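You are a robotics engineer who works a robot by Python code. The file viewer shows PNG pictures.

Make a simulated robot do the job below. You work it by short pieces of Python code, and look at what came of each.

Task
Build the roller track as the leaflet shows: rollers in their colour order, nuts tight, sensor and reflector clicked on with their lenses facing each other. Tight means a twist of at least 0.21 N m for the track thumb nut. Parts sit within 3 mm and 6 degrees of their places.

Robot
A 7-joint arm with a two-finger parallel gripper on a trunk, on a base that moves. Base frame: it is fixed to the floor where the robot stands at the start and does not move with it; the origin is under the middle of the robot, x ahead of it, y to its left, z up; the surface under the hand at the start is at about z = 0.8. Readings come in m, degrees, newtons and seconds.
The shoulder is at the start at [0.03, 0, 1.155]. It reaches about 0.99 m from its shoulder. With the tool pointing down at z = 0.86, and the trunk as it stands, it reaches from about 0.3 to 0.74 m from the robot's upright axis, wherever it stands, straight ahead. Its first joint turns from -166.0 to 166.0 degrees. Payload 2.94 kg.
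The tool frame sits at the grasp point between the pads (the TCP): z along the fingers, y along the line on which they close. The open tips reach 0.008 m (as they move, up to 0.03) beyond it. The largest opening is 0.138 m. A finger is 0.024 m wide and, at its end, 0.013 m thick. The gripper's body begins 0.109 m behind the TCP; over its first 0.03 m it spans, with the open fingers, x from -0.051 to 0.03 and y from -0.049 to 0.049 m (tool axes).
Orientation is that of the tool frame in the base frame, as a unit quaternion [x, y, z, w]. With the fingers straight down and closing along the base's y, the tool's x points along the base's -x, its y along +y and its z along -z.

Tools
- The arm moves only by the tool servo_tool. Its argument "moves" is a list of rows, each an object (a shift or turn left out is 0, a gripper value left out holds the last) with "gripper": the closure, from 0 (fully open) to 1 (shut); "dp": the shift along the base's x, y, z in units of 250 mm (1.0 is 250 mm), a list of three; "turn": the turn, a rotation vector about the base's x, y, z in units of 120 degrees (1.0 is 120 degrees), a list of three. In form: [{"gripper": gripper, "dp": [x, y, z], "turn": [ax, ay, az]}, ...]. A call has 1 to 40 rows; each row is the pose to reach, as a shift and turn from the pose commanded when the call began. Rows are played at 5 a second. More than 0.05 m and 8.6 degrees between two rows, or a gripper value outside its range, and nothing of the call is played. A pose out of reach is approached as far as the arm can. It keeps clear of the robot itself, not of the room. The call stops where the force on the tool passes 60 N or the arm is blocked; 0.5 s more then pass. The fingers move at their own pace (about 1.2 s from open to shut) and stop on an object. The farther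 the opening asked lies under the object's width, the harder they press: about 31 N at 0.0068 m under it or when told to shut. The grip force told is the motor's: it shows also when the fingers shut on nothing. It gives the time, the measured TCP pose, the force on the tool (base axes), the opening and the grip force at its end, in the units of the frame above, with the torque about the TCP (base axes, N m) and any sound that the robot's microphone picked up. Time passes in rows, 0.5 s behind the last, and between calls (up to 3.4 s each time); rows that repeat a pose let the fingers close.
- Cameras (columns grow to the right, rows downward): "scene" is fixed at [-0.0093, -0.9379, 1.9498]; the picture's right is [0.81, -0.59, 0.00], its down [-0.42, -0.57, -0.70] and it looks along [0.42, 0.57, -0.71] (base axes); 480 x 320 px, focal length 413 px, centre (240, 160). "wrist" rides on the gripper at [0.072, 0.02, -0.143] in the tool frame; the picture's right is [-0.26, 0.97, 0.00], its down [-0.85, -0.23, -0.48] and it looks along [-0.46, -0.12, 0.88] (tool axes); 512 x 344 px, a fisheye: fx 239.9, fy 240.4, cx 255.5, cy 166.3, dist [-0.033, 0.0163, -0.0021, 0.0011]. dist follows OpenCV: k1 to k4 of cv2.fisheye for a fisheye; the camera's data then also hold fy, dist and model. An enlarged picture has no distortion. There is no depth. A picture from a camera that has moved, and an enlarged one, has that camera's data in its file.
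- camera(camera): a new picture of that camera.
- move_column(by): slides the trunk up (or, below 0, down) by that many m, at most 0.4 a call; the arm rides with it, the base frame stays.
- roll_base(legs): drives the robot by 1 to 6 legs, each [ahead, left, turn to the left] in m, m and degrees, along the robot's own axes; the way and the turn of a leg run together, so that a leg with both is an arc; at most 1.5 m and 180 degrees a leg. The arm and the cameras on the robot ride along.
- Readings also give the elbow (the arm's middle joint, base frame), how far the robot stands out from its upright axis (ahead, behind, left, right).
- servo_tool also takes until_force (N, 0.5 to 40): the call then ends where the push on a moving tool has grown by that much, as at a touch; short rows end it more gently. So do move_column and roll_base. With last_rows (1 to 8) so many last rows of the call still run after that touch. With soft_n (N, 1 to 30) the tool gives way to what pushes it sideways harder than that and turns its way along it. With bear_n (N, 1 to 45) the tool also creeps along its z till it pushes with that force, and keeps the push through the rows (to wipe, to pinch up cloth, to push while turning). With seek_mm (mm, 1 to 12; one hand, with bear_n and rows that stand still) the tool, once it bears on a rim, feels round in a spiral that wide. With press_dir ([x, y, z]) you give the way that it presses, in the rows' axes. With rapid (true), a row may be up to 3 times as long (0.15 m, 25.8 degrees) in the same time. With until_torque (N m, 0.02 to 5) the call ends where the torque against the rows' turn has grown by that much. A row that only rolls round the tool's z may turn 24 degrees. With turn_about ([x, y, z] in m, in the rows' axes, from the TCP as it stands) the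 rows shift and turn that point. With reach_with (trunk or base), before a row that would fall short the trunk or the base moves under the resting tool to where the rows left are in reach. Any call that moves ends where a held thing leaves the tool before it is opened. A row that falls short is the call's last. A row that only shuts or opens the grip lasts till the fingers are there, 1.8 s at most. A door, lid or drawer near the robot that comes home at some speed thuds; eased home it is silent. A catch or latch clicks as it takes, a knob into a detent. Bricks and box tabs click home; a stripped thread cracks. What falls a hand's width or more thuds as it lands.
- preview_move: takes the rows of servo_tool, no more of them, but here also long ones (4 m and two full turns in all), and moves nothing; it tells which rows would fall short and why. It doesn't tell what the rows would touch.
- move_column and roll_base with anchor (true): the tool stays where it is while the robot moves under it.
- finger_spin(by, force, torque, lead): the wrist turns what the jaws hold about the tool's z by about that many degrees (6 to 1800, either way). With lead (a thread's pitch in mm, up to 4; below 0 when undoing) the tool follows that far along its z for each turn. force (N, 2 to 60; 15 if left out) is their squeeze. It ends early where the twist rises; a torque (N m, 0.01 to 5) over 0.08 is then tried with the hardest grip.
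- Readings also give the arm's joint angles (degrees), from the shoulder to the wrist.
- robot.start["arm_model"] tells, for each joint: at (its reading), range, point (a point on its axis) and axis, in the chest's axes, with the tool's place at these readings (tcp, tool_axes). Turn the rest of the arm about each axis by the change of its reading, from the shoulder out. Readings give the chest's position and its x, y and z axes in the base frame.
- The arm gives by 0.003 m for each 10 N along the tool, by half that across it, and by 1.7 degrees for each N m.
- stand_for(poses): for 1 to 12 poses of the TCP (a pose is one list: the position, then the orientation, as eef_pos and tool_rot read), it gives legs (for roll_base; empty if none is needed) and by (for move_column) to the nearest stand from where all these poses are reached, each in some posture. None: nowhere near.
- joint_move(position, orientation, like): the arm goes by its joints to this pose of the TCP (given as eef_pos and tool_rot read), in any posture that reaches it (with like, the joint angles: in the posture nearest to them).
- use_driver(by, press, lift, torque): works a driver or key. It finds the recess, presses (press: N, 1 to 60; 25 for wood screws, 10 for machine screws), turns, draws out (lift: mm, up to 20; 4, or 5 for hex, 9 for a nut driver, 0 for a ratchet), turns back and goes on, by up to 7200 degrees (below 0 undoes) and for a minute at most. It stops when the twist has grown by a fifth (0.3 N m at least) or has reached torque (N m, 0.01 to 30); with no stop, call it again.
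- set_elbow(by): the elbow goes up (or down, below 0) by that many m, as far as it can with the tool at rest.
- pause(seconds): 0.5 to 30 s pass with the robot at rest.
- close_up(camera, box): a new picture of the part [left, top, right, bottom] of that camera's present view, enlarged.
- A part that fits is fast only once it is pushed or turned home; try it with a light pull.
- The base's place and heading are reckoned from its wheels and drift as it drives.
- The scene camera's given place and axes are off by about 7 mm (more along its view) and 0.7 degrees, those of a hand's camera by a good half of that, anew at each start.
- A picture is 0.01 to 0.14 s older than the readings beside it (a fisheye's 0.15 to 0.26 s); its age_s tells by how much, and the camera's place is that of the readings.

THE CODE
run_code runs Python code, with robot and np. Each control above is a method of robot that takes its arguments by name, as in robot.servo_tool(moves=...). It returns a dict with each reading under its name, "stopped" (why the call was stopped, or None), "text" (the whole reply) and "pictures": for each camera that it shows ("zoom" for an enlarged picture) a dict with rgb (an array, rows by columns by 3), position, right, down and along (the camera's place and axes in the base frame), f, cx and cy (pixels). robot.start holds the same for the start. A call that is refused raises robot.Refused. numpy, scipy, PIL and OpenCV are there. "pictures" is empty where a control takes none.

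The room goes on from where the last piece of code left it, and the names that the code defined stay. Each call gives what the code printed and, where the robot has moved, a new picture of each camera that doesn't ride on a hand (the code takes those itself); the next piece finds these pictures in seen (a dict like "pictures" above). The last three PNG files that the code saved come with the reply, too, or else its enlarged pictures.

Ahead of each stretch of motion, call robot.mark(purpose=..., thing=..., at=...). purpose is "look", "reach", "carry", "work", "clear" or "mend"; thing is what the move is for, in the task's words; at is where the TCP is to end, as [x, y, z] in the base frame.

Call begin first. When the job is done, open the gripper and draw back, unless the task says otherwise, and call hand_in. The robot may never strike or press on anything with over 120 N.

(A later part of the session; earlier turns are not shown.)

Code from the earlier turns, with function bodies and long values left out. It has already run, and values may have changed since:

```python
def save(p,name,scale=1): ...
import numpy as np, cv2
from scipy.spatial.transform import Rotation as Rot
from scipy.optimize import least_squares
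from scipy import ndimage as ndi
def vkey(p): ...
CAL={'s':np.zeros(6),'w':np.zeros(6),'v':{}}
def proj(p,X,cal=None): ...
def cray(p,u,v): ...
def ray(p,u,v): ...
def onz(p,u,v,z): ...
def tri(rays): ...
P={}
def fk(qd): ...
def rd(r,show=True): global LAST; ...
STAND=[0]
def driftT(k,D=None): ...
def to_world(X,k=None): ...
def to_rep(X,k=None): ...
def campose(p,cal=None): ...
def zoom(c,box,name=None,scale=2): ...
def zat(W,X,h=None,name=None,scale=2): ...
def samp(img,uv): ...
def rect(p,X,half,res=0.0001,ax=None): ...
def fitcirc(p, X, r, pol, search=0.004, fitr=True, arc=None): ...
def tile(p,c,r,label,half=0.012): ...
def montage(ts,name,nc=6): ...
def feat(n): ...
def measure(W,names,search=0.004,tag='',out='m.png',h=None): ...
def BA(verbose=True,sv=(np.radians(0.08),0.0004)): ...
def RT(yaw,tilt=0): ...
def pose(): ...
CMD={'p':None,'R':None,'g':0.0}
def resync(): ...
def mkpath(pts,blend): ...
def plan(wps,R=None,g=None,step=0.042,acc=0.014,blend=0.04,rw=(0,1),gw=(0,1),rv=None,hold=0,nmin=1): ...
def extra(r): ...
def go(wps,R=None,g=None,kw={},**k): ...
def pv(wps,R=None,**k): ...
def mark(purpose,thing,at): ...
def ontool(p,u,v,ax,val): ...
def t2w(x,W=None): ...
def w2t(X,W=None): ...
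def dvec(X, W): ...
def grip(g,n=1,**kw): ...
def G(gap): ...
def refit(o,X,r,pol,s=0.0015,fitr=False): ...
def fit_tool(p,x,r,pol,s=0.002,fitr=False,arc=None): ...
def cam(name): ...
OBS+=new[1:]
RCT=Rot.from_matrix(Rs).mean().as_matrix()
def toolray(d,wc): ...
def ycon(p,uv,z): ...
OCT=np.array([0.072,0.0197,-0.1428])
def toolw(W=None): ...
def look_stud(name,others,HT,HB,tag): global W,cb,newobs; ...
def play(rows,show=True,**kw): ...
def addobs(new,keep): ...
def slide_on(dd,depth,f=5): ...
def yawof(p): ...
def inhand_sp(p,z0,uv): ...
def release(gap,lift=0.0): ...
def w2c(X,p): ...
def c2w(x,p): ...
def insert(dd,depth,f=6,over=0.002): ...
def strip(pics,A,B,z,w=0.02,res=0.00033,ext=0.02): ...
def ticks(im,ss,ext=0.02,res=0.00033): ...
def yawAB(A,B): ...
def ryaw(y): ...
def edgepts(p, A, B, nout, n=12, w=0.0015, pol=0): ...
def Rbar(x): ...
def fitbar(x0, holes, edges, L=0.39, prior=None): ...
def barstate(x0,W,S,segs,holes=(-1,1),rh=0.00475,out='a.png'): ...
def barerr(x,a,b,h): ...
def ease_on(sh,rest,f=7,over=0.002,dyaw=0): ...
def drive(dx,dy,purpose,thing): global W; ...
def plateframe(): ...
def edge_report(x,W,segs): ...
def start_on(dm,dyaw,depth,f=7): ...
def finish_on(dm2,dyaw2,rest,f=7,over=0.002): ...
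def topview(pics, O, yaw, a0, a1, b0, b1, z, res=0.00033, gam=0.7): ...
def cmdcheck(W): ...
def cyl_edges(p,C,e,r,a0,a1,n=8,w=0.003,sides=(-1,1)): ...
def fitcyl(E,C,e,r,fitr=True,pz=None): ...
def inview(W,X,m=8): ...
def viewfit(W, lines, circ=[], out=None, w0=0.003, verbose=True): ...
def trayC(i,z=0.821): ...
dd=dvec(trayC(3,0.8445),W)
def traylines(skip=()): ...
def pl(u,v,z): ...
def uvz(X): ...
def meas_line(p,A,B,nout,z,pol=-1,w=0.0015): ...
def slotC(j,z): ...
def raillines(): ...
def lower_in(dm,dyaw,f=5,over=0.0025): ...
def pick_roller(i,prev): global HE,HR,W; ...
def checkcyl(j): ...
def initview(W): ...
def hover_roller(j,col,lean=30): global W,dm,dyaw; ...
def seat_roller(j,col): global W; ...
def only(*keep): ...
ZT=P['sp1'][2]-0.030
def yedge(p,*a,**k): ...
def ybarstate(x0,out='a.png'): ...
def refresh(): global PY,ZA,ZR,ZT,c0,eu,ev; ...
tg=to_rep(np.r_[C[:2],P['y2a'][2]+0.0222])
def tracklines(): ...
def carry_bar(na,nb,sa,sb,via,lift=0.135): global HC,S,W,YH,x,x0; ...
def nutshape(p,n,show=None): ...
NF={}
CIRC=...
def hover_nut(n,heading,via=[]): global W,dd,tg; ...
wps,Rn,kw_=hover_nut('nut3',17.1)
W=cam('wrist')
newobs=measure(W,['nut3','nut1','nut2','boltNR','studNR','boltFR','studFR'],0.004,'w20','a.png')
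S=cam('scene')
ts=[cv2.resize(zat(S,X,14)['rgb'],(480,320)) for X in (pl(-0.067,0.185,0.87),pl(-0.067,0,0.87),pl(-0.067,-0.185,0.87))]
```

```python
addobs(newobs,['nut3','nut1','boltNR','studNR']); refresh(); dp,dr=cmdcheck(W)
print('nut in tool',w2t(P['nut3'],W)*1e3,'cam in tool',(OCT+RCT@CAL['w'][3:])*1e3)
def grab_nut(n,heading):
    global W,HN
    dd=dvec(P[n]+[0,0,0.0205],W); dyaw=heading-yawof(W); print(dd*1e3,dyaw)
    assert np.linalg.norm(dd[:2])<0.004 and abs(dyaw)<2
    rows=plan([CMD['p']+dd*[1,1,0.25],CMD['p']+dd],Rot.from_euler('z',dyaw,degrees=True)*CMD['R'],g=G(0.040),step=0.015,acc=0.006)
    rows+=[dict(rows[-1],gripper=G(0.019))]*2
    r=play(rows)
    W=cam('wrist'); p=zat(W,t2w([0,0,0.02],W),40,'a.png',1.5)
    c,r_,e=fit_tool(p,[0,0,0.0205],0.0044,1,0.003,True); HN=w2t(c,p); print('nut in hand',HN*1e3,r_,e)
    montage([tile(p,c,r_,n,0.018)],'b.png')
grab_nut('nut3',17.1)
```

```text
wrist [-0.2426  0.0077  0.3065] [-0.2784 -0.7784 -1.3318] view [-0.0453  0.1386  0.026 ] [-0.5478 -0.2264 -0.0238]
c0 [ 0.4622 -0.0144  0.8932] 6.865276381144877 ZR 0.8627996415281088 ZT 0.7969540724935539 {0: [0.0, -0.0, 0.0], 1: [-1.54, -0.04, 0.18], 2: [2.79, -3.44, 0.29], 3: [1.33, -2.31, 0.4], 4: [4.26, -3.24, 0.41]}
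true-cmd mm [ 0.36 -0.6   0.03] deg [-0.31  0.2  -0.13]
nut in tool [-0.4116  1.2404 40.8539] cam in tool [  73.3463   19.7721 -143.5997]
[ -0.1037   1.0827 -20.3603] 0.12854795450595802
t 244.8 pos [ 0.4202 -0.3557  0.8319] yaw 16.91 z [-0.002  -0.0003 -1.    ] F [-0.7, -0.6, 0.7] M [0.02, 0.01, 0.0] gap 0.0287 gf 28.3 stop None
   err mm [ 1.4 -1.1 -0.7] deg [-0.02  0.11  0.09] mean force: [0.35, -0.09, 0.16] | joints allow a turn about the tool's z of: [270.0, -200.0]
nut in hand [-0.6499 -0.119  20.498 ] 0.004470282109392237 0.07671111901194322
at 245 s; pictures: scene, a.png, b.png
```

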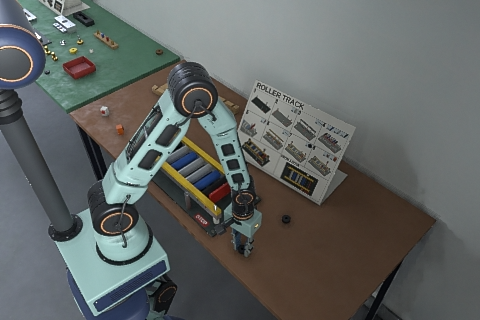

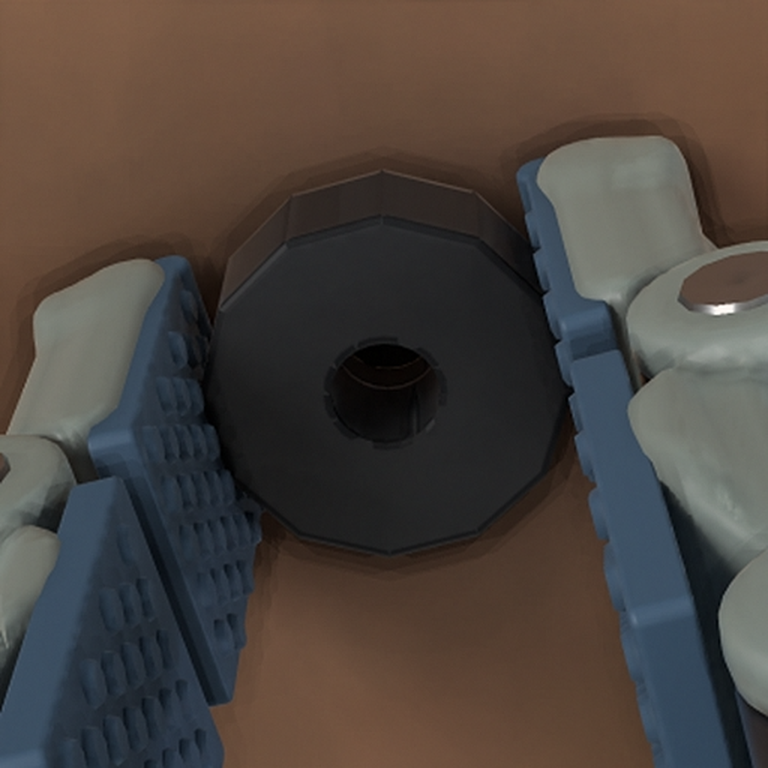

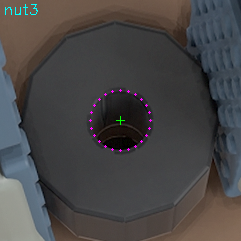

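```python
NH=0.0145
def carry_nut(s,heading,via=[],rv=None):
    global W,tg
    Rn=RT(ryaw(heading)); tg=to_rep(P[s]+[0,0,0.007+NH])-Rn.apply(HN)
    wps=[np.r_[CMD['p'][:2],0.965]]+via+[tg+[0,0,0.03],tg]; kw_=dict(rw=(0.08,0.95),blend=0.04,rv=rv)
    r=robot.preview_move(moves=plan(wps,Rn,**kw_)); assert 'every row' in r['text'],r['text']
    mark('carry','thumb nut',tg-[0,0,0.008])
    go(wps,Rn,**kw_); print(LAST['joint angles'])
    W=cam('wrist'); save(W,'b.png',2)
CIRC.remove('nut3')
carry_nut('studNR',100)
newobs=measure(W,['postN','postF','studFR','studNL','studFL','boltNR','boltFR','nut1','nut2'],0.004,'w21','a.png')
S=cam('scene'); zat(S,P['studNR'],16,'c.png')
```

```text
t 248.7 pos [ 0.4173 -0.2153  0.9354] yaw 99.57 z [ 0.0046 -0.0039 -1.    ] F [-0.3, 0.6, -0.3] M [-0.04, 0.01, -0.01] gap 0.0287 gf 27.5 stop None
   err mm [2.4 0.6 0.2] deg [-0.22 -0.26 -0.02] joints allow a turn about the tool's z of: [330.0, -140.0]
[4.5, 13.1, 10.7, 138.9, -5.7, 28.2, -88.5]
postN d [ 1.51 -1.72] r 2.84 e 0.09
postF d [-0.58 -1.95] r 2.98 e 0.03
studFR d [-0.13 -1.18] r 2.95 e 0.02
studNL d [0.87 4.09] r 2.99 e 0.16
studFL d [0.84 0.37] r 2.89 e 0.21
boltNR d [ 1.18 -0.97] r 5.31 e 0.11
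boltFR d [-0.17 -0.89] r 5.38 e 0.14
nut1 d [ 0.56 -0.45] r 4.42 e 0.05
nut2 d [-0.27  0.13] r 4.29 e 0.06
at 249 s; pictures: scene, b.png, a.png, c.png
```

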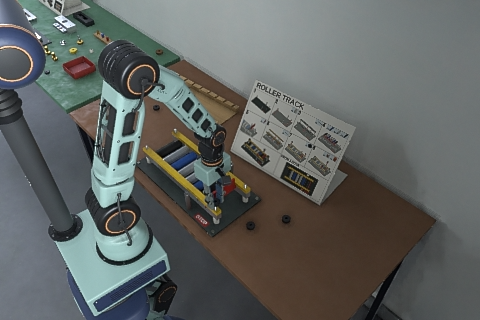

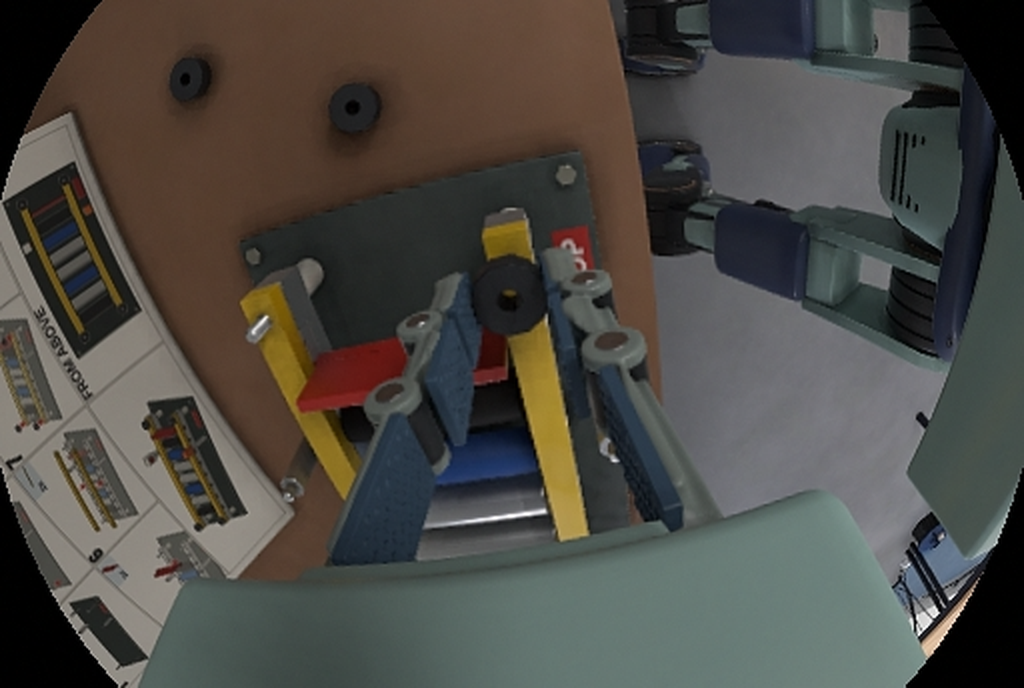

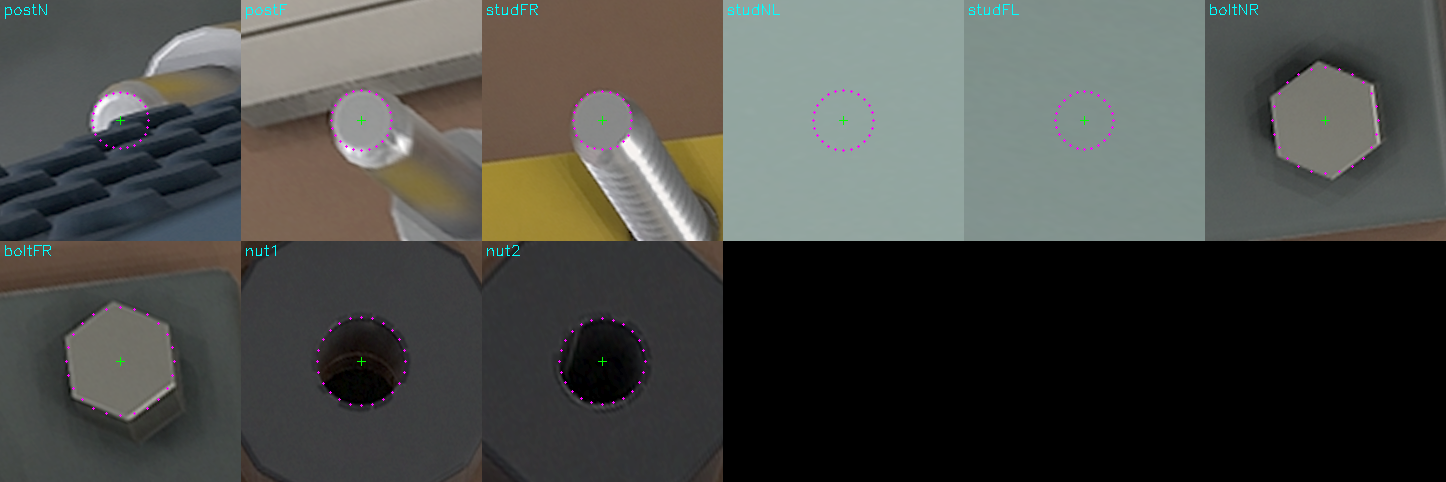

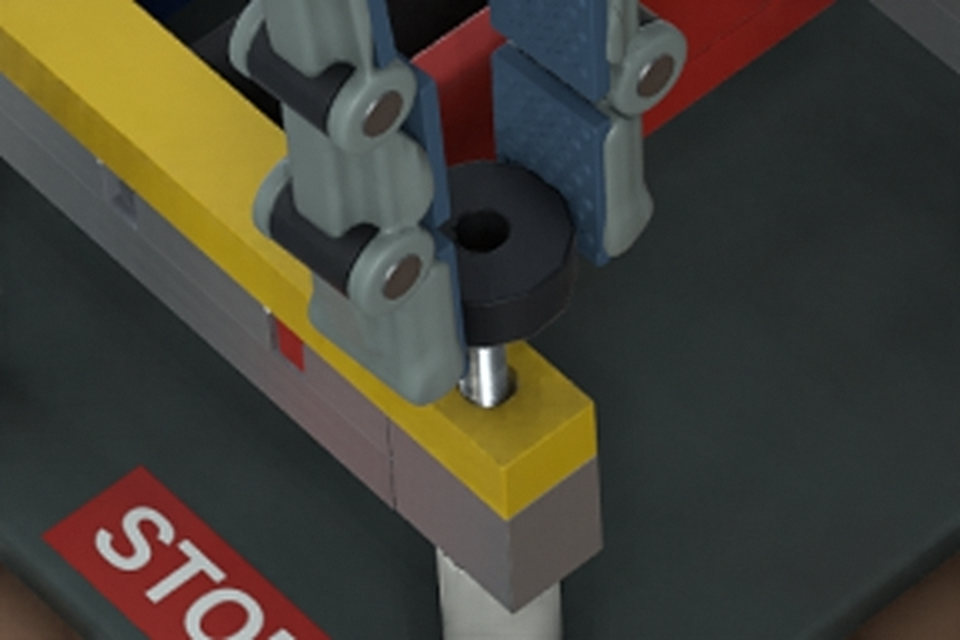

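```python
addobs(newobs,['postF','studFR','boltNR','boltFR','nut1','nut2']); refresh(); dp,dr=cmdcheck(W)
print('cam in tool',(OCT+RCT@CAL['w'][3:])*1e3)
def nut3d(guess,useS=True):
    p=zat(W,guess,40); c,r_,e=fitcirc(p,guess,0.0044,1,0.002); ts=[tile(p,c,r_,'w %.2f'%e,0.018)]
    X=c
    if useS:
        S=cam('scene'); q=zat(S,guess); c2,r2,e2=fitcirc(q,c,0.0044,1,0.002); ts.append(tile(q,c2,r2,'s %.2f'%e2,0.018))
        Xt,d=tri([ray(p,*proj(p,c)),ray(q,*proj(q,c2))]); print('tri-wrist',(Xt-c)*1e3,np.array(d)*1e3,e,e2)
        if e2<0.1 and max(d)<0.0004 and abs(Xt[2]-c[2])<0.0025: X=onz(p,*proj(p,c),0.5*(Xt[2]+c[2]))
    montage(ts,'a.png'); return X
X=nut3d(t2w(HN,W)); print('nut in hand',w2t(X,W)*1e3,'to stud',(P['studNR']-X)*1e3, 'tool z',toolw(W)[1][:,2])
```

```text
wrist [-0.2366 -0.0036  0.3052] [-0.0983 -0.4069 -1.5538] view [-0.0075 -0.0398 -0.0657] [-0.6804  0.2645  1.3765]
c0 [ 0.4624 -0.0143  0.8935] 6.861783451522223 ZR 0.8631006454803857 ZT 0.7972360815327467 {0: [0.0, -0.0, 0.0], 1: [-1.51, 0.06, 0.18], 2: [2.79, -3.06, 0.28], 3: [1.32, -2.2, 0.4], 4: [4.01, -2.77, 0.39]}
true-cmd mm [1.77 0.05 0.65] deg [-0.36 -0.4  -0.18]
cam in tool [  73.0863   19.8873 -143.9724]
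tri-wrist [ 0.1264  0.1748 -0.7555] [0.1795 0.1795] 0.14034117241148875 0.07480340690037894
nut in hand [-0.9286 -0.0221 20.8731] to stud [ -1.3678  -0.4029 -21.4836] tool z [ 0.0071 -0.0062 -1.    ]
at 249 s; pictures: a.png
```

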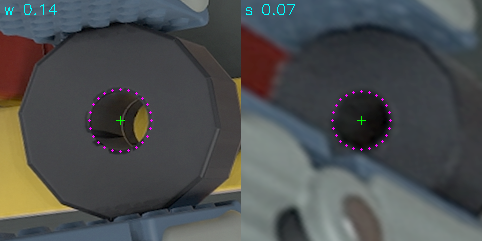

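```python
def touch_nut(s,X,f=3,over=0.004):
    dd=driftT(STAND[0])[0].T@(P[s]-X); gap=-dd[2]-NH; xy=CMD['p'][:2]+dd[:2]; z0=CMD['p'][2]
    zs=[-0.001,-gap+0.002,-gap-0.001,-gap-over]
    rows=[{'dp':[dd[0]/0.25,dd[1]/0.25,z/0.25],'gripper':CMD['g']} for z in zs]
    r=play(rows,until_force=f); CMD['p'][:2]=xy
    print('went %.4f, gap was %.4f'%(z0-pose()[0][2],gap)); return r
r=touch_nut('studNR',X)
print(r['text'])
W=cam('wrist'); ok=viewfit(W,[],CIRC); cmdcheck(W)
X=nut3d(t2w(HN,W)); print('nut in hand',w2t(X,W)*1e3,'to stud',(P['studNR']-X)*1e3)
S=cam('scene'); zat(S,P['studNR'],16,'c.png')
```

```text
t 250.1 pos [ 0.4147 -0.2161  0.9284] yaw 99.49 z [ 0.0046 -0.0039 -1.    ] F [-0.3, 0.5, -0.2] M [0.0, -0.02, -0.02] gap 0.0287 gf 28.5 stop stopped in row 4: the force on the tool changed by as much as was asked; the commanded pose now lies on the row's line, as far along as the tool got
    joints allow a turn about the tool's z of: [330.0, -140.0] | 
went 0.0068, gap was 0.0070
clock: 250.1
eef_pos: [0.4147, -0.2161, 0.9284]
tool_rot: [0.763, -0.646, 0.003, 0.0]
ft_force: [-0.3, 0.5, -0.2]
moment: [0.0, -0.02, -0.02]
finger_gap: 0.0287
grasp_force: 28.5
joint angles: [4.4, 14.0, 10.4, 139.5, -6.3, 26.7, -88.0]
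elbow: [0.2282, -0.2488, 1.4961]
joints allow a turn about the tool's z of: [330.0, -140.0]
trunk travel left (down, up): [-0.376, 0.078]
robot x, y, heading: [0.0748, -0.2434, 0.1]
stands out: [0.388, 0.283, 0.283, 0.283]
chest position: [0.0785, -0.2452, 1.1557]
chest axes: [[1.0, 0.0029, 0.0], [-0.0029, 1.0, 0.0], [0.0, 0.0, 1.0]]
stopped in row 4: the force on the tool changed by as much as was asked; the commanded pose now lies on the row's line, as far along as the tool got
viewfit edges 0 med 0.00 out 0 circ ['studFR', 'postN', 'boltNR', 'boltFR', 'nut1', 'nut2'] [0.06 0.05 0.06 0.   0.02 0.03] v [ 0.03 -0.07  0.04] [0.49 0.12 0.57] sd [0.39 0.38 0.23] True
true-cmd mm [ 0.89 -0.52 -1.42] deg [-0.37 -0.46 -0.14]
tri-wrist [-0.1426 -0.7077  1.7739] [0.1102 0.1102] 0.13990192645457647 0.09294180169883366
nut in hand [-0.7582  0.0887 19.6088] to stud [  0.9467   0.759  -13.9335]
at 250 s; pictures: scene, a.png, c.png
```

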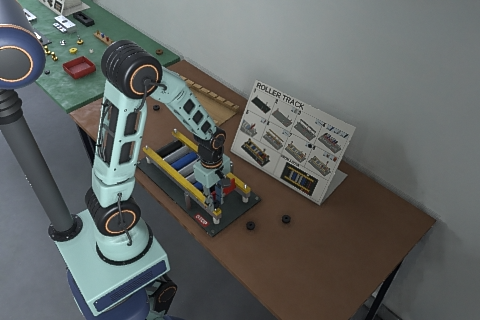

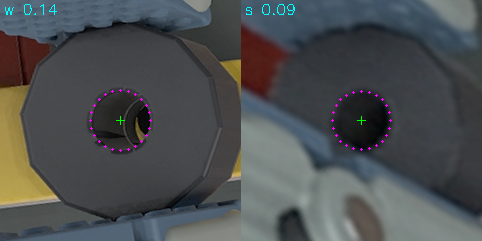

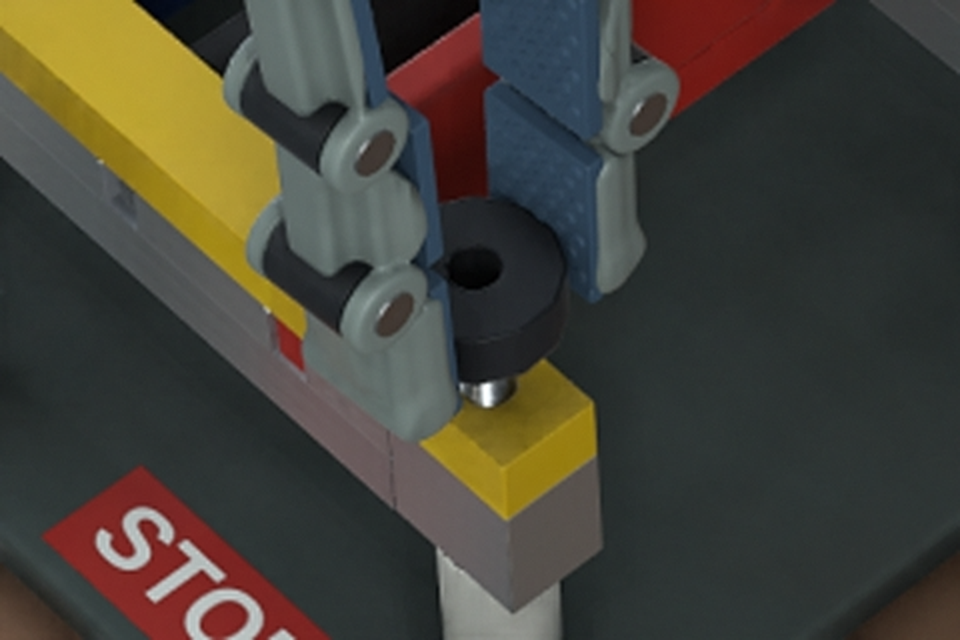

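```python
def first_turn(sh,deg=240,bear=4):
    off=CMD['R'].apply([HN[0],0,0]); R0=CMD['R']; p0=CMD['p'].copy(); z0=pose()[0][2]
    rows=[{'dp':[sh[0]/0.25,sh[1]/0.25,0],'gripper':CMD['g']}]*2
    for a in list(np.arange(8,deg,20))+[deg]:
        rows.append({'dp':[sh[0]/0.25,sh[1]/0.25,0],'turn':[0,0,-a/120],'gripper':CMD['g']})
    r=robot.servo_tool(moves=rows,bear_n=bear,until_torque=0.15,turn_about=[float(v) for v in off]); rd(r); print(extra(r),r['joint angles'])
    if r['stopped']: resync()
    else:
        Rz=Rot.from_euler('z',-deg,degrees=True); CMD['R']=Rz*R0; CMD['p']=p0+np.r_[sh[:2],0]+off-Rz.apply(off); CMD['p'][2]=pose()[0][2]
    print('sank %.4f'%(z0-pose()[0][2])); return r
mark('work','thumb nut',CMD['p']-[0,0,0.017])
HN[0]=-0.0009
r=first_turn(np.array([0.0007,0.0005]))
W=cam('wrist'); ok=viewfit(W,[],CIRC); cmdcheck(W); save(W,'b.png',2)
X=nut3d(t2w(HN,W)); print('nut in hand',w2t(X,W)*1e3,'to stud',(P['studNR']-X)*1e3)
S=cam('scene'); zat(S,P['studNR'],16,'c.png')
```

```text
t 253.6 pos [ 0.4152 -0.2154  0.9167] yaw -140.95 z [ 0.0018  0.007  -1.    ] F [-0.9, 0.1, 2.9] M [-0.02, 0.06, 0.03] gap 0.0277 gf 25.8 stop None
joints allow a turn about the tool's z of: [90.0, -360.0] [-43.5, 20.9, -42.0, 139.4, 31.4, 28.2, 116.2]
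sank 0.0117
viewfit edges 0 med 0.00 out 0 circ ['studNR'] [0.01] v [-0.01 -0.03  0.01] [ 0.48 -0.28  0.54] sd [0.78 0.51 1.24] False
true-cmd mm [ 1.41 -0.29 -1.05] deg [ 0.66 -0.05 -0.47]
tri-wrist [0.5978 0.3956 1.6432] [0.135 0.135] 0.10317066649901228 0.06425290731227094
nut in hand [-1.9717  0.289  19.6643] to stud [ 0.4648  0.4213 -2.4551]
at 254 s; pictures: scene, b.png, a.png, c.png
```

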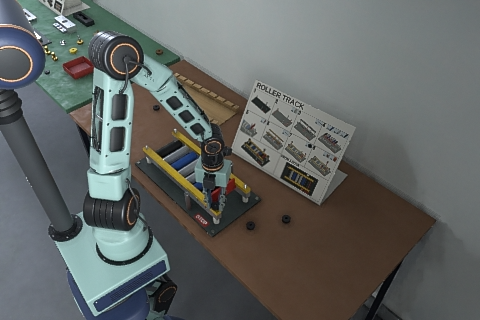

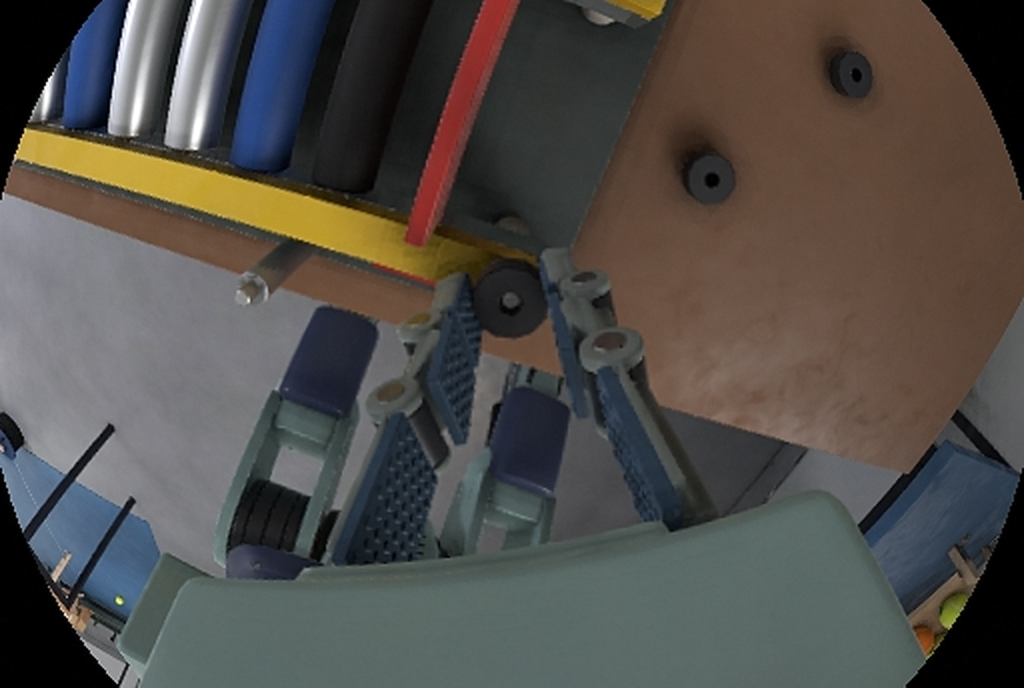

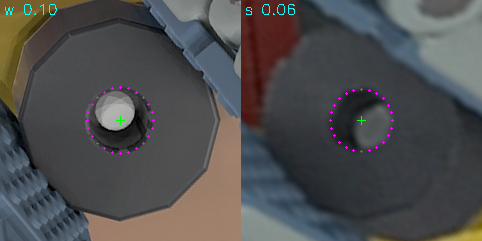

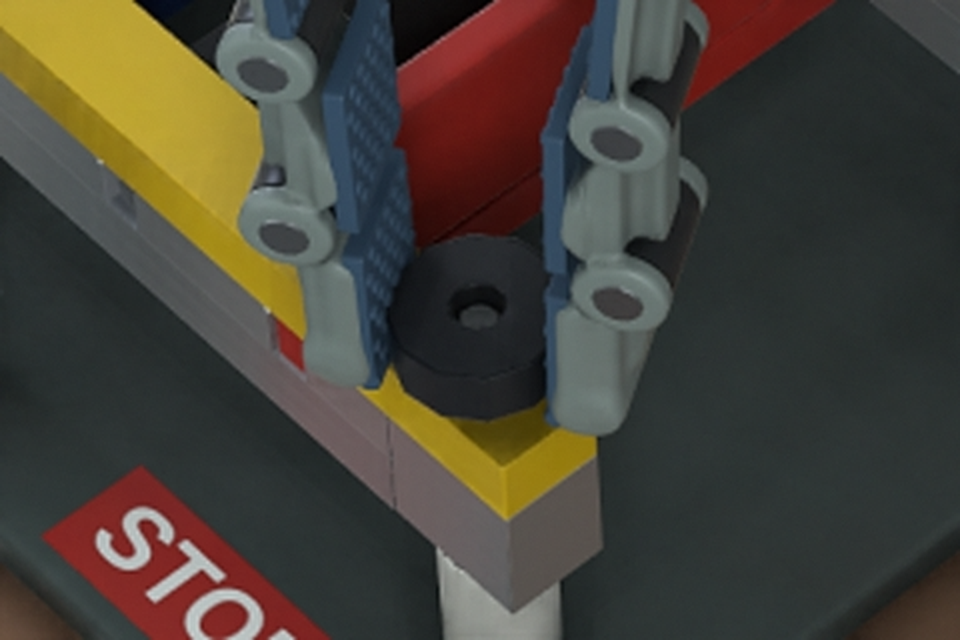

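```python
newobs=measure(W,['studNR','postN','nut1','nut2'],0.003,'w22','a.png')
```

```text
studNR d [-0.04  0.  ] r 2.94 e 0.02
postN d [4.06 2.02] r 3.02 e 0.04
nut1 d [-3.3  -3.22] r 4.60 e 0.07
nut2 d [2.92 2.97] r 3.50 e 0.15
at 254 s; pictures: a.png
```

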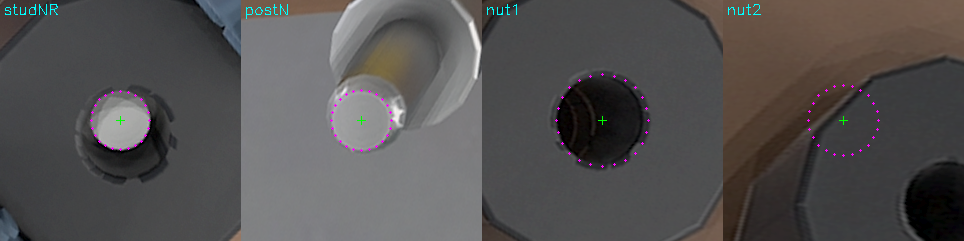

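```python
print(vkey(W),W['age_s']); print(vkey(newobs[0][0]),newobs[0][0]['age_s'])
W2=cam('wrist'); print(vkey(W2),W2['age_s'],yawof(W2),yawof(W))
print(np.abs(W2['rgb'].astype(float)-W['rgb']).mean())
newobs=measure(W2,['studNR','postN','nut1','nut2'],0.009,'w22','a.png'); save(W2,'b.png',2)
```

```text
(np.float64(0.4839), np.float64(-0.1859), np.float64(1.0583), np.float64(-0.4335), np.float64(-0.1859), np.float64(-0.8817), np.float64(0.407), np.float64(-0.9135), np.float64(-0.0075)) 0.184
(np.float64(0.4839), np.float64(-0.1859), np.float64(1.0583), np.float64(-0.4335), np.float64(-0.1859), np.float64(-0.8817), np.float64(0.407), np.float64(-0.9135), np.float64(-0.0075)) 0.184
(np.float64(0.4839), np.float64(-0.1859), np.float64(1.0583), np.float64(-0.4335), np.float64(-0.1859), np.float64(-0.8817), np.float64(0.407), np.float64(-0.9135), np.float64(-0.0075)) 0.184 -140.49386101105148 -140.49386101105148
11.897884871608527
studNR d [-0.04  0.  ] r 2.94 e 0.02
postN d [4.07 2.02] r 3.02 e 0.05
nut1 d [-3.31 -3.21] r 4.60 e 0.07
nut2 d [-5.52 -7.59] r 4.41 e 0.06
at 254 s; pictures: a.png, b.png
```

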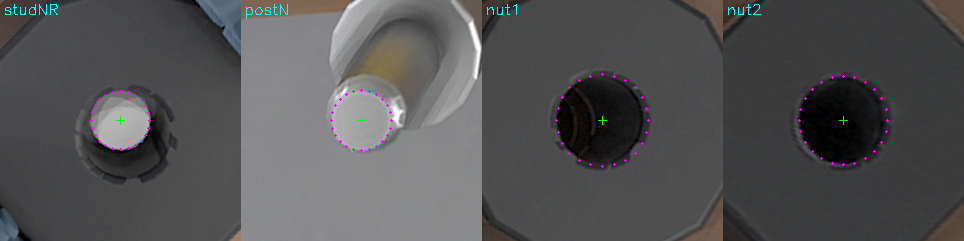

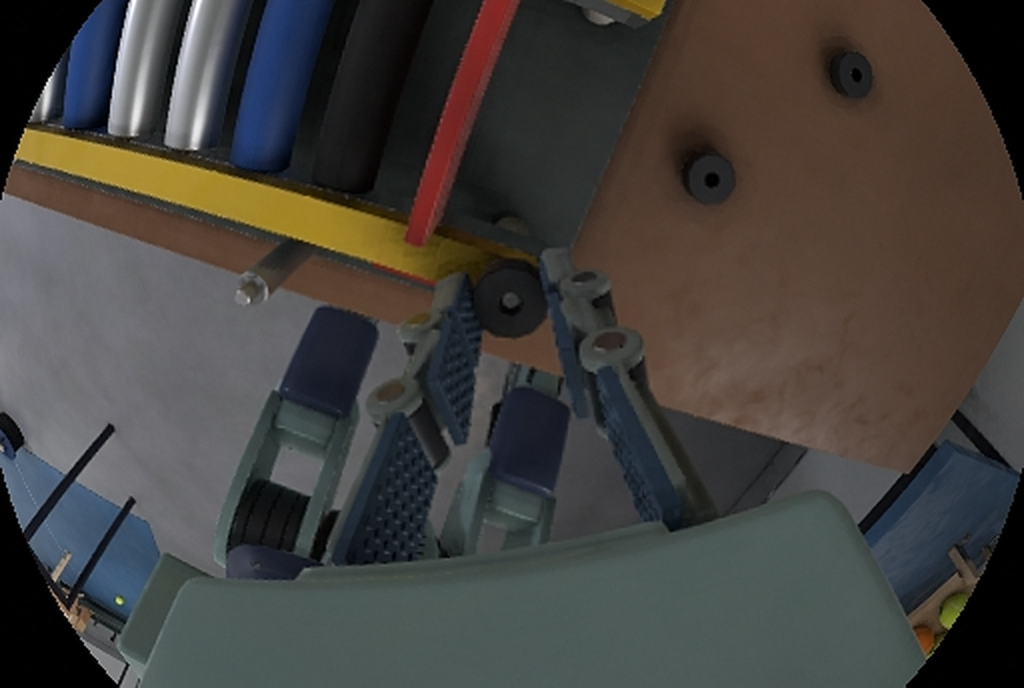

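```python
def pnp(W,obs,sr=(0.25,0.25,3)):
    k=vkey(W); D=np.array([cray(o[0],o[2],o[3]) for o in obs]); X=np.array([P[o[1]] for o in obs])
    def f(v):
        CAL['v'][k]=v; R,o=campose(W); return np.r_[np.cross(X-o,D@R.T).ravel()/0.00015,v[:3]/np.radians(sr),v[3:]/[0.004,0.004,0.0015]]
    so=least_squares(f,np.zeros(6),x_scale=0.001,loss='soft_l1'); CAL['v'][k]=so.x.copy()
    print('pnp',np.round(np.degrees(so.x[:3]),2),np.round(so.x[3:]*1e3,2),np.round(np.linalg.norm(so.fun[:-6].reshape(-1,3),axis=1)*0.15,2))
pnp(W2,newobs); W=W2
print('stud in tool',w2t(P['studNR'],W)*1e3); cmdcheck(W)
X=nut3d(t2w([-0.0015,0,0.0205],W)); print('nut in hand',w2t(X,W)*1e3,'to stud',(P['studNR']-X)*1e3)
```

```text
pnp [-0.05 -0.1   2.33] [-1.09  2.56  0.34] [0.05 0.03 0.05 0.04]
stud in tool [-1.2221  0.301  21.8645]
true-cmd mm [ 1.23 -0.32 -1.31] deg [ 0.62 -0.1   1.84]
tri-wrist [0.6788 0.532  1.9854] [0.1942 0.1942] 0.08581101358294121 0.06551107952531443
nut in hand [-1.9496  0.3371 19.501 ] to stud [ 0.5214  0.5378 -2.357 ]
at 254 s; pictures: a.png
```

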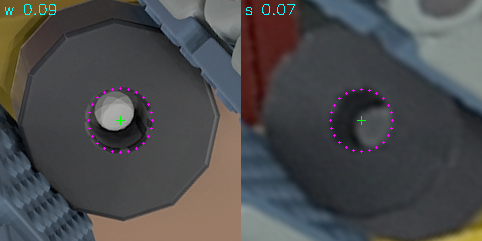

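```python
def rewind(sh_tool,deg=120):
    sh=CMD['R'].apply([sh_tool[0],sh_tool[1],0]); g=G(0.037)
    rows=[{'gripper':g},{'gripper':g,'dp':(sh/0.25).tolist()}]
    for a in list(np.arange(15,deg,22))+[deg]: rows.append({'gripper':g,'dp':(sh/0.25).tolist(),'turn':[0,0,a/120]})
    return play(rows)
def spin(by,lead=1.25,torque=0.32,force=15):
    z0=pose()[0][2]; xy=CMD['p'][:2].copy()
    r=robot.finger_spin(by=by,force=force,torque=torque,lead=lead); rd(r); print(extra(r),r['joint angles'])
    resync(); CMD['p'][:2]=0.5*(xy+CMD['p'][:2]); CMD['g']=G(r['finger_gap']); print('sank %.4f'%(z0-pose()[0][2])); return r
rewind([-0.0014,0.0003],120)
r=spin(720)
W=cam('wrist'); S=cam('scene'); zat(S,P['studNR'],16,'c.png'); zat(W,P['studNR'],45,'b.png',1.5)
```

```text
t 255.9 pos [ 0.414  -0.2147  0.9164] yaw -20.04 z [-0.0046 -0.0032 -1.    ] F [0.4, -0.5, 0.5] M [-0.04, -0.01, 0.03] gap 0.0371 gf 0.0 stop None
   err mm [ 0.1  0.8 -0.3] deg [-0.18  0.27  0.38] joints allow a turn about the tool's z of: [210.0, -260.0]
t 292.8 pos [ 0.4145 -0.2146  0.9119] yaw 159.49 z [-0.0054  0.0152 -0.9999] F [-0.6, -0.7, 1.1] M [-0.04, -0.02, 0.04] gap 0.0434 gf 0.0 stop None
mean force: [-0.18, -0.02, -0.02] | fingers rolled: 720.0 | strokes: 5 [-51.5, 25.6, -51.7, 139.3, 42.4, 31.6, 165.3]
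sank 0.0045
at 293 s; pictures: scene, c.png, b.png
```

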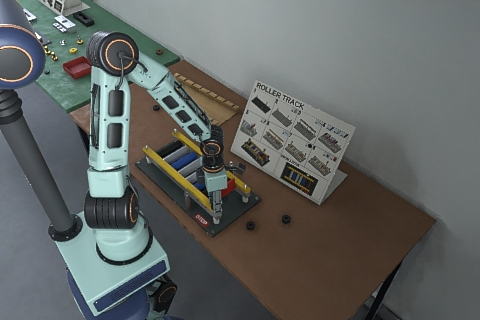

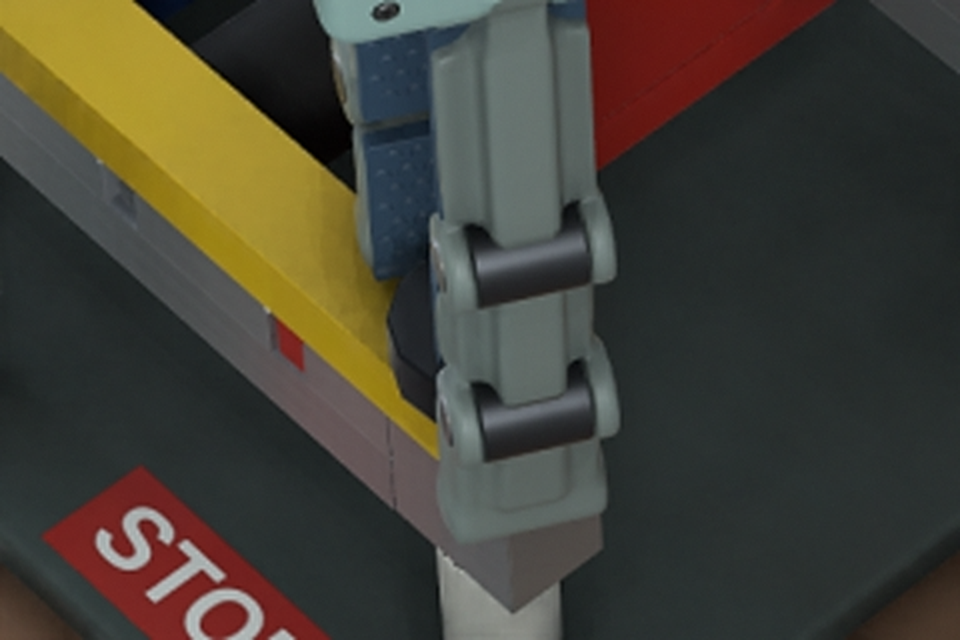

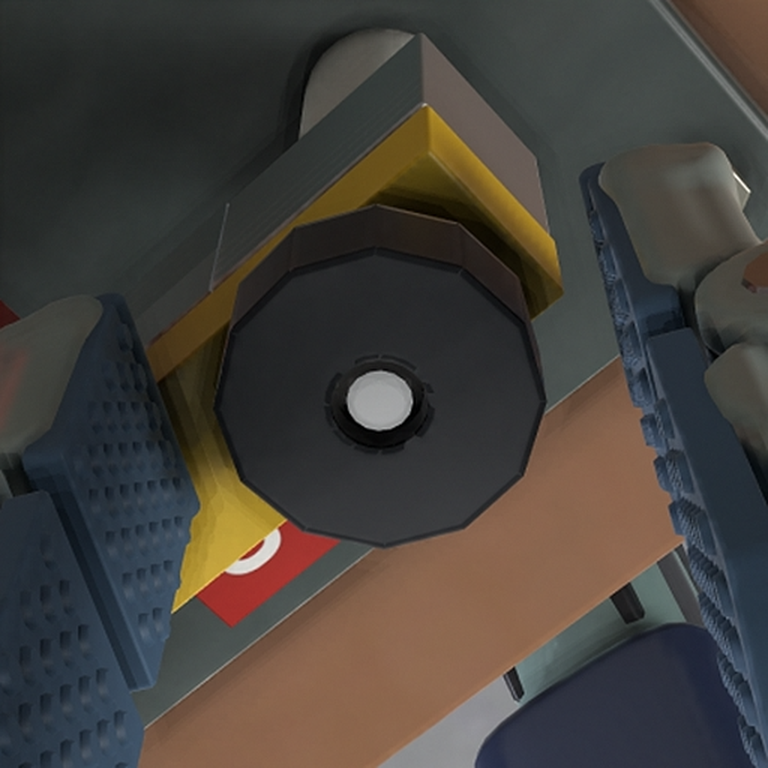

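```python
save(W,'b.png',2)
newobs=measure(W,['studNR','postN','nut1','nut2','boltFR','studFR','boltNR'],0.004,'w23','a.png')
```

```text
studNR d [-0.6   0.87] r 2.97 e 0.01
postN d [ 1.83 -3.48] r 2.77 e 0.16
nut1 d [-0.56  0.71] r 4.61 e 0.08
nut2 d [-0.28  3.88] r 4.40 e 0.10
boltFR d [-0.5   0.65] r 5.48 e 0.09
studFR d [-0.55  0.8 ] r 3.00 e 0.03
boltNR d [-0.12  0.65] r 5.44 e 0.16
at 293 s; pictures: b.png, a.png
```

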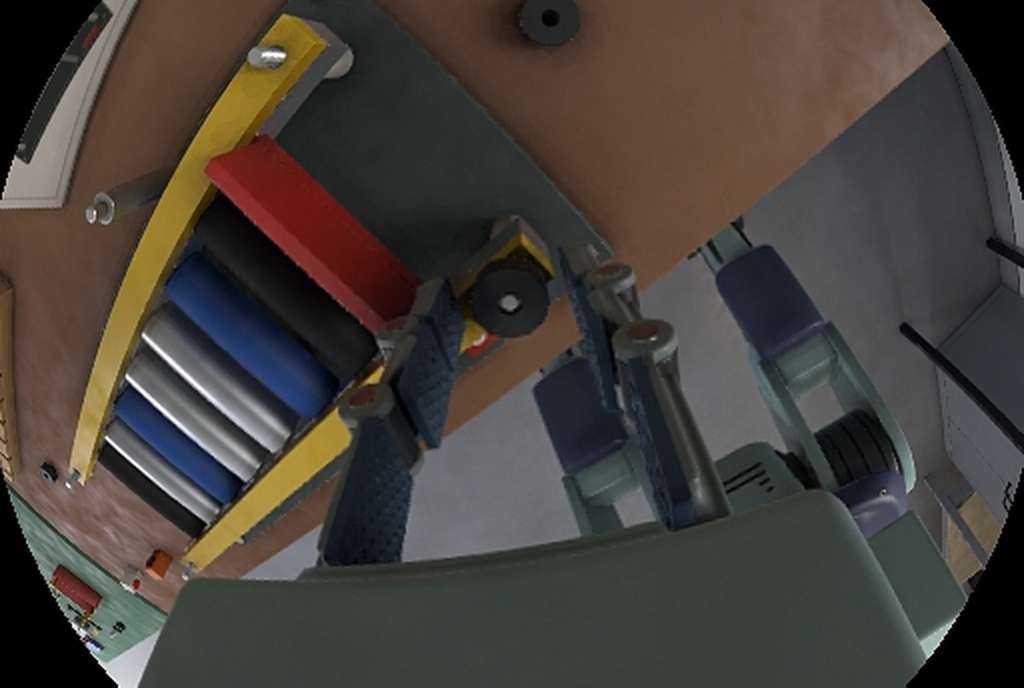

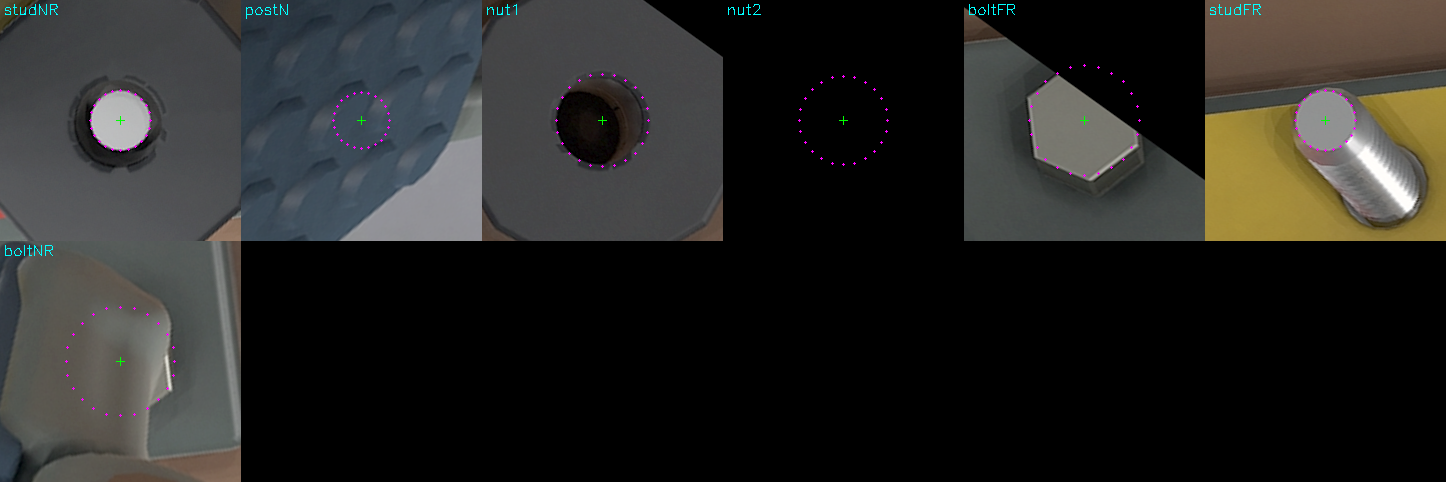

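```python
n3=measure(W,['postF'],0.002,'w23','c.png')
pnp(W,[o for o in newobs+n3 if o[1] in('studNR','nut1','studFR','postF')])
print('stud in tool',w2t(P['studNR'],W)*1e3,'tcp',toolw(W)[0],toolw(W)[1][:,2])
def nut_height(s):
    p=zat(W,P[s],40); o=campose(p)[1]; az=np.degrees(np.arctan2(*(P[s]-o)[[1,0]]))
    c,r_,e=fitcirc(p,P[s],0.0148,0,0.003,False,(az-50,az+50))
    ch,r2,e2=fitcirc(p,c,0.0048,0,0.0008,True)
    out=[]
    for q in (c,ch):
        oo,d=ray(p,*proj(p,q)); t=((P[s]-oo)[:2]@d[:2])/(d[:2]@d[:2]); out.append((oo+d*t)[2]-P[s][2])
    montage([tile(p,c,0.0148,'%.2f'%e,0.018),tile(p,ch,r2,'%.2f'%e2,0.018)],'a.png')
    print('nut top - stud top (mm)',np.round(np.array(out)*1e3,2)); return out
nut_height('studNR')
# height of the yellow bar and the stop plate
p=[o[0] for o in newobs if o[1]=='studFR'][0]
for z in (0.875,0.8765,0.878):
    c,r_,e=fitcirc(p,np.r_[P['studFR'][:2],z],0.00475,1,0.002,False,(170,290)); print(z,(c-P['studFR'])[:2]*1e3)
q=zat(S,pl(0.05,-0.154,0.89),14); zoom('scene',[222,176,240,188],'b.png',2)
```

```text
postF d [-0.43  1.04] r 3.01 e 0.04
pnp [0.   0.05 0.02] [ 0.76 -0.8  -0.14] [0.05 0.03 0.04 0.04]
stud in tool [-0.3287  0.3097 17.5859] tcp [ 0.4196 -0.2161  0.9111] [-0.0034  0.0165 -0.9999]
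nut top - stud top (mm) [0.45 0.89]
0.875 [0.7523 0.3504]
0.8765 [ 0.1848 -0.1408]
0.878 [-0.3796 -0.6329]
at 293 s; pictures: c.png, a.png, b.png
```

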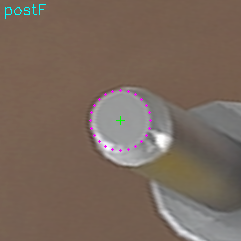

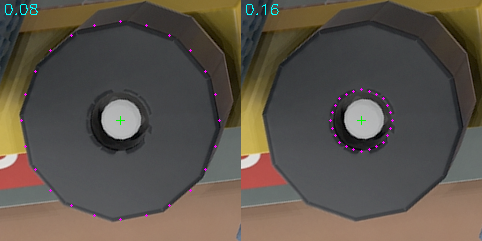

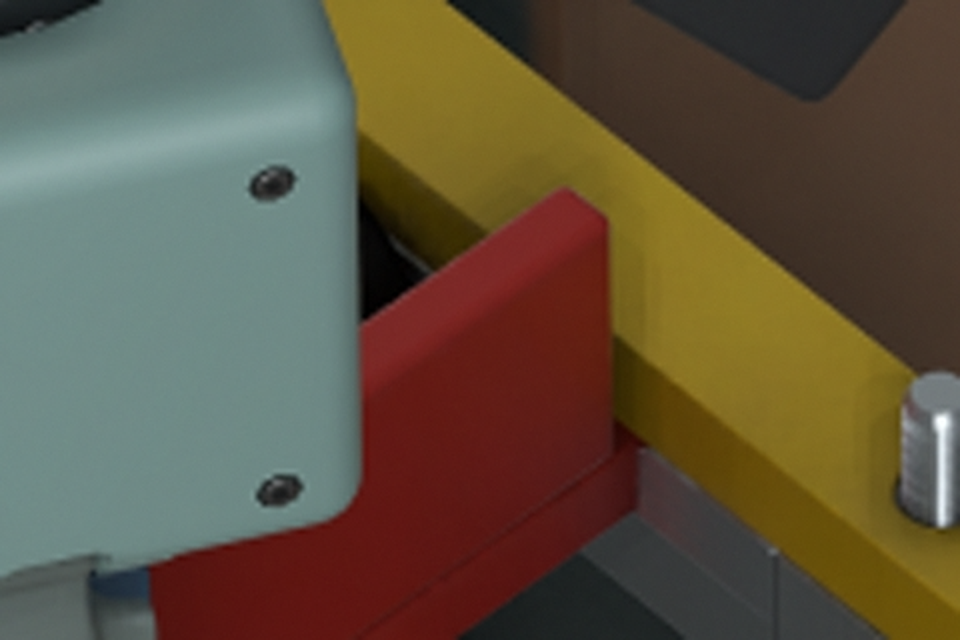

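```python
def rewind(sh_tool,deg=120,dz=0.0,level=False):
    sh=CMD['R'].apply([sh_tool[0],sh_tool[1],0])+[0,0,dz]; g=G(0.038)
    Rl=Rot.identity()
    if level:
        zt=CMD['R'].apply([0,0,1]); Rl=Rot.from_rotvec(np.cross(zt,[0,0,-1]))
    def row(a):
        v=(Rot.from_euler('z',a,degrees=True)*Rl).as_rotvec()
        if a>170 and v[2]<0: v=v*(1-2*np.pi/np.linalg.norm(v))
        return {'gripper':g,'dp':(sh/0.25).tolist(),'turn':(v/np.radians(120)).tolist()}
    rows=([{'gripper':g}] if LAST['finger_gap']<0.034 else [])+[row(5)]+[row(a) for a in list(np.arange(22,deg,22))+[deg]]
    return play(rows)
rewind([-0.0004,0.0002],150,0.003,True)
r=spin(1300,lead=1.1)
W=cam('wrist'); S=cam('scene'); zat(S,P['studNR'],16,'c.png'); zat(W,P['studNR'],45,'b.png',1.5)
```

```text
t 294.9 pos [ 0.4138 -0.2143  0.9154] yaw -50.67 z [-0.0001  0.0045 -1.    ] F [-0.7, 0.0, 0.9] M [0.01, 0.02, -0.01] gap 0.0376 gf 0.0 stop None
   err mm [0.  0.8 0.5] deg [ 0.26  0.01 -0.16] joints allow a turn about the tool's z of: [180.0, -290.0]
t 338.6 pos [ 0.4158 -0.2156  0.913 ] yaw -137.44 z [ 0.0146  0.0121 -0.9998] F [-0.3, -0.2, 1.2] M [0.02, 0.0, 0.02] gap 0.043 gf 0.0 stop the twist at the wrist rose to the torque asked for
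mean force: [0.02, 0.29, 0.11] | fingers rolled: 665.0 | strokes: 6 | stopped: the twist at the wrist rose to the torque asked for [-38.7, 20.2, -36.7, 140.0, 30.0, 25.8, 114.0]
sank 0.0024
at 339 s; pictures: scene, c.png, b.png
```

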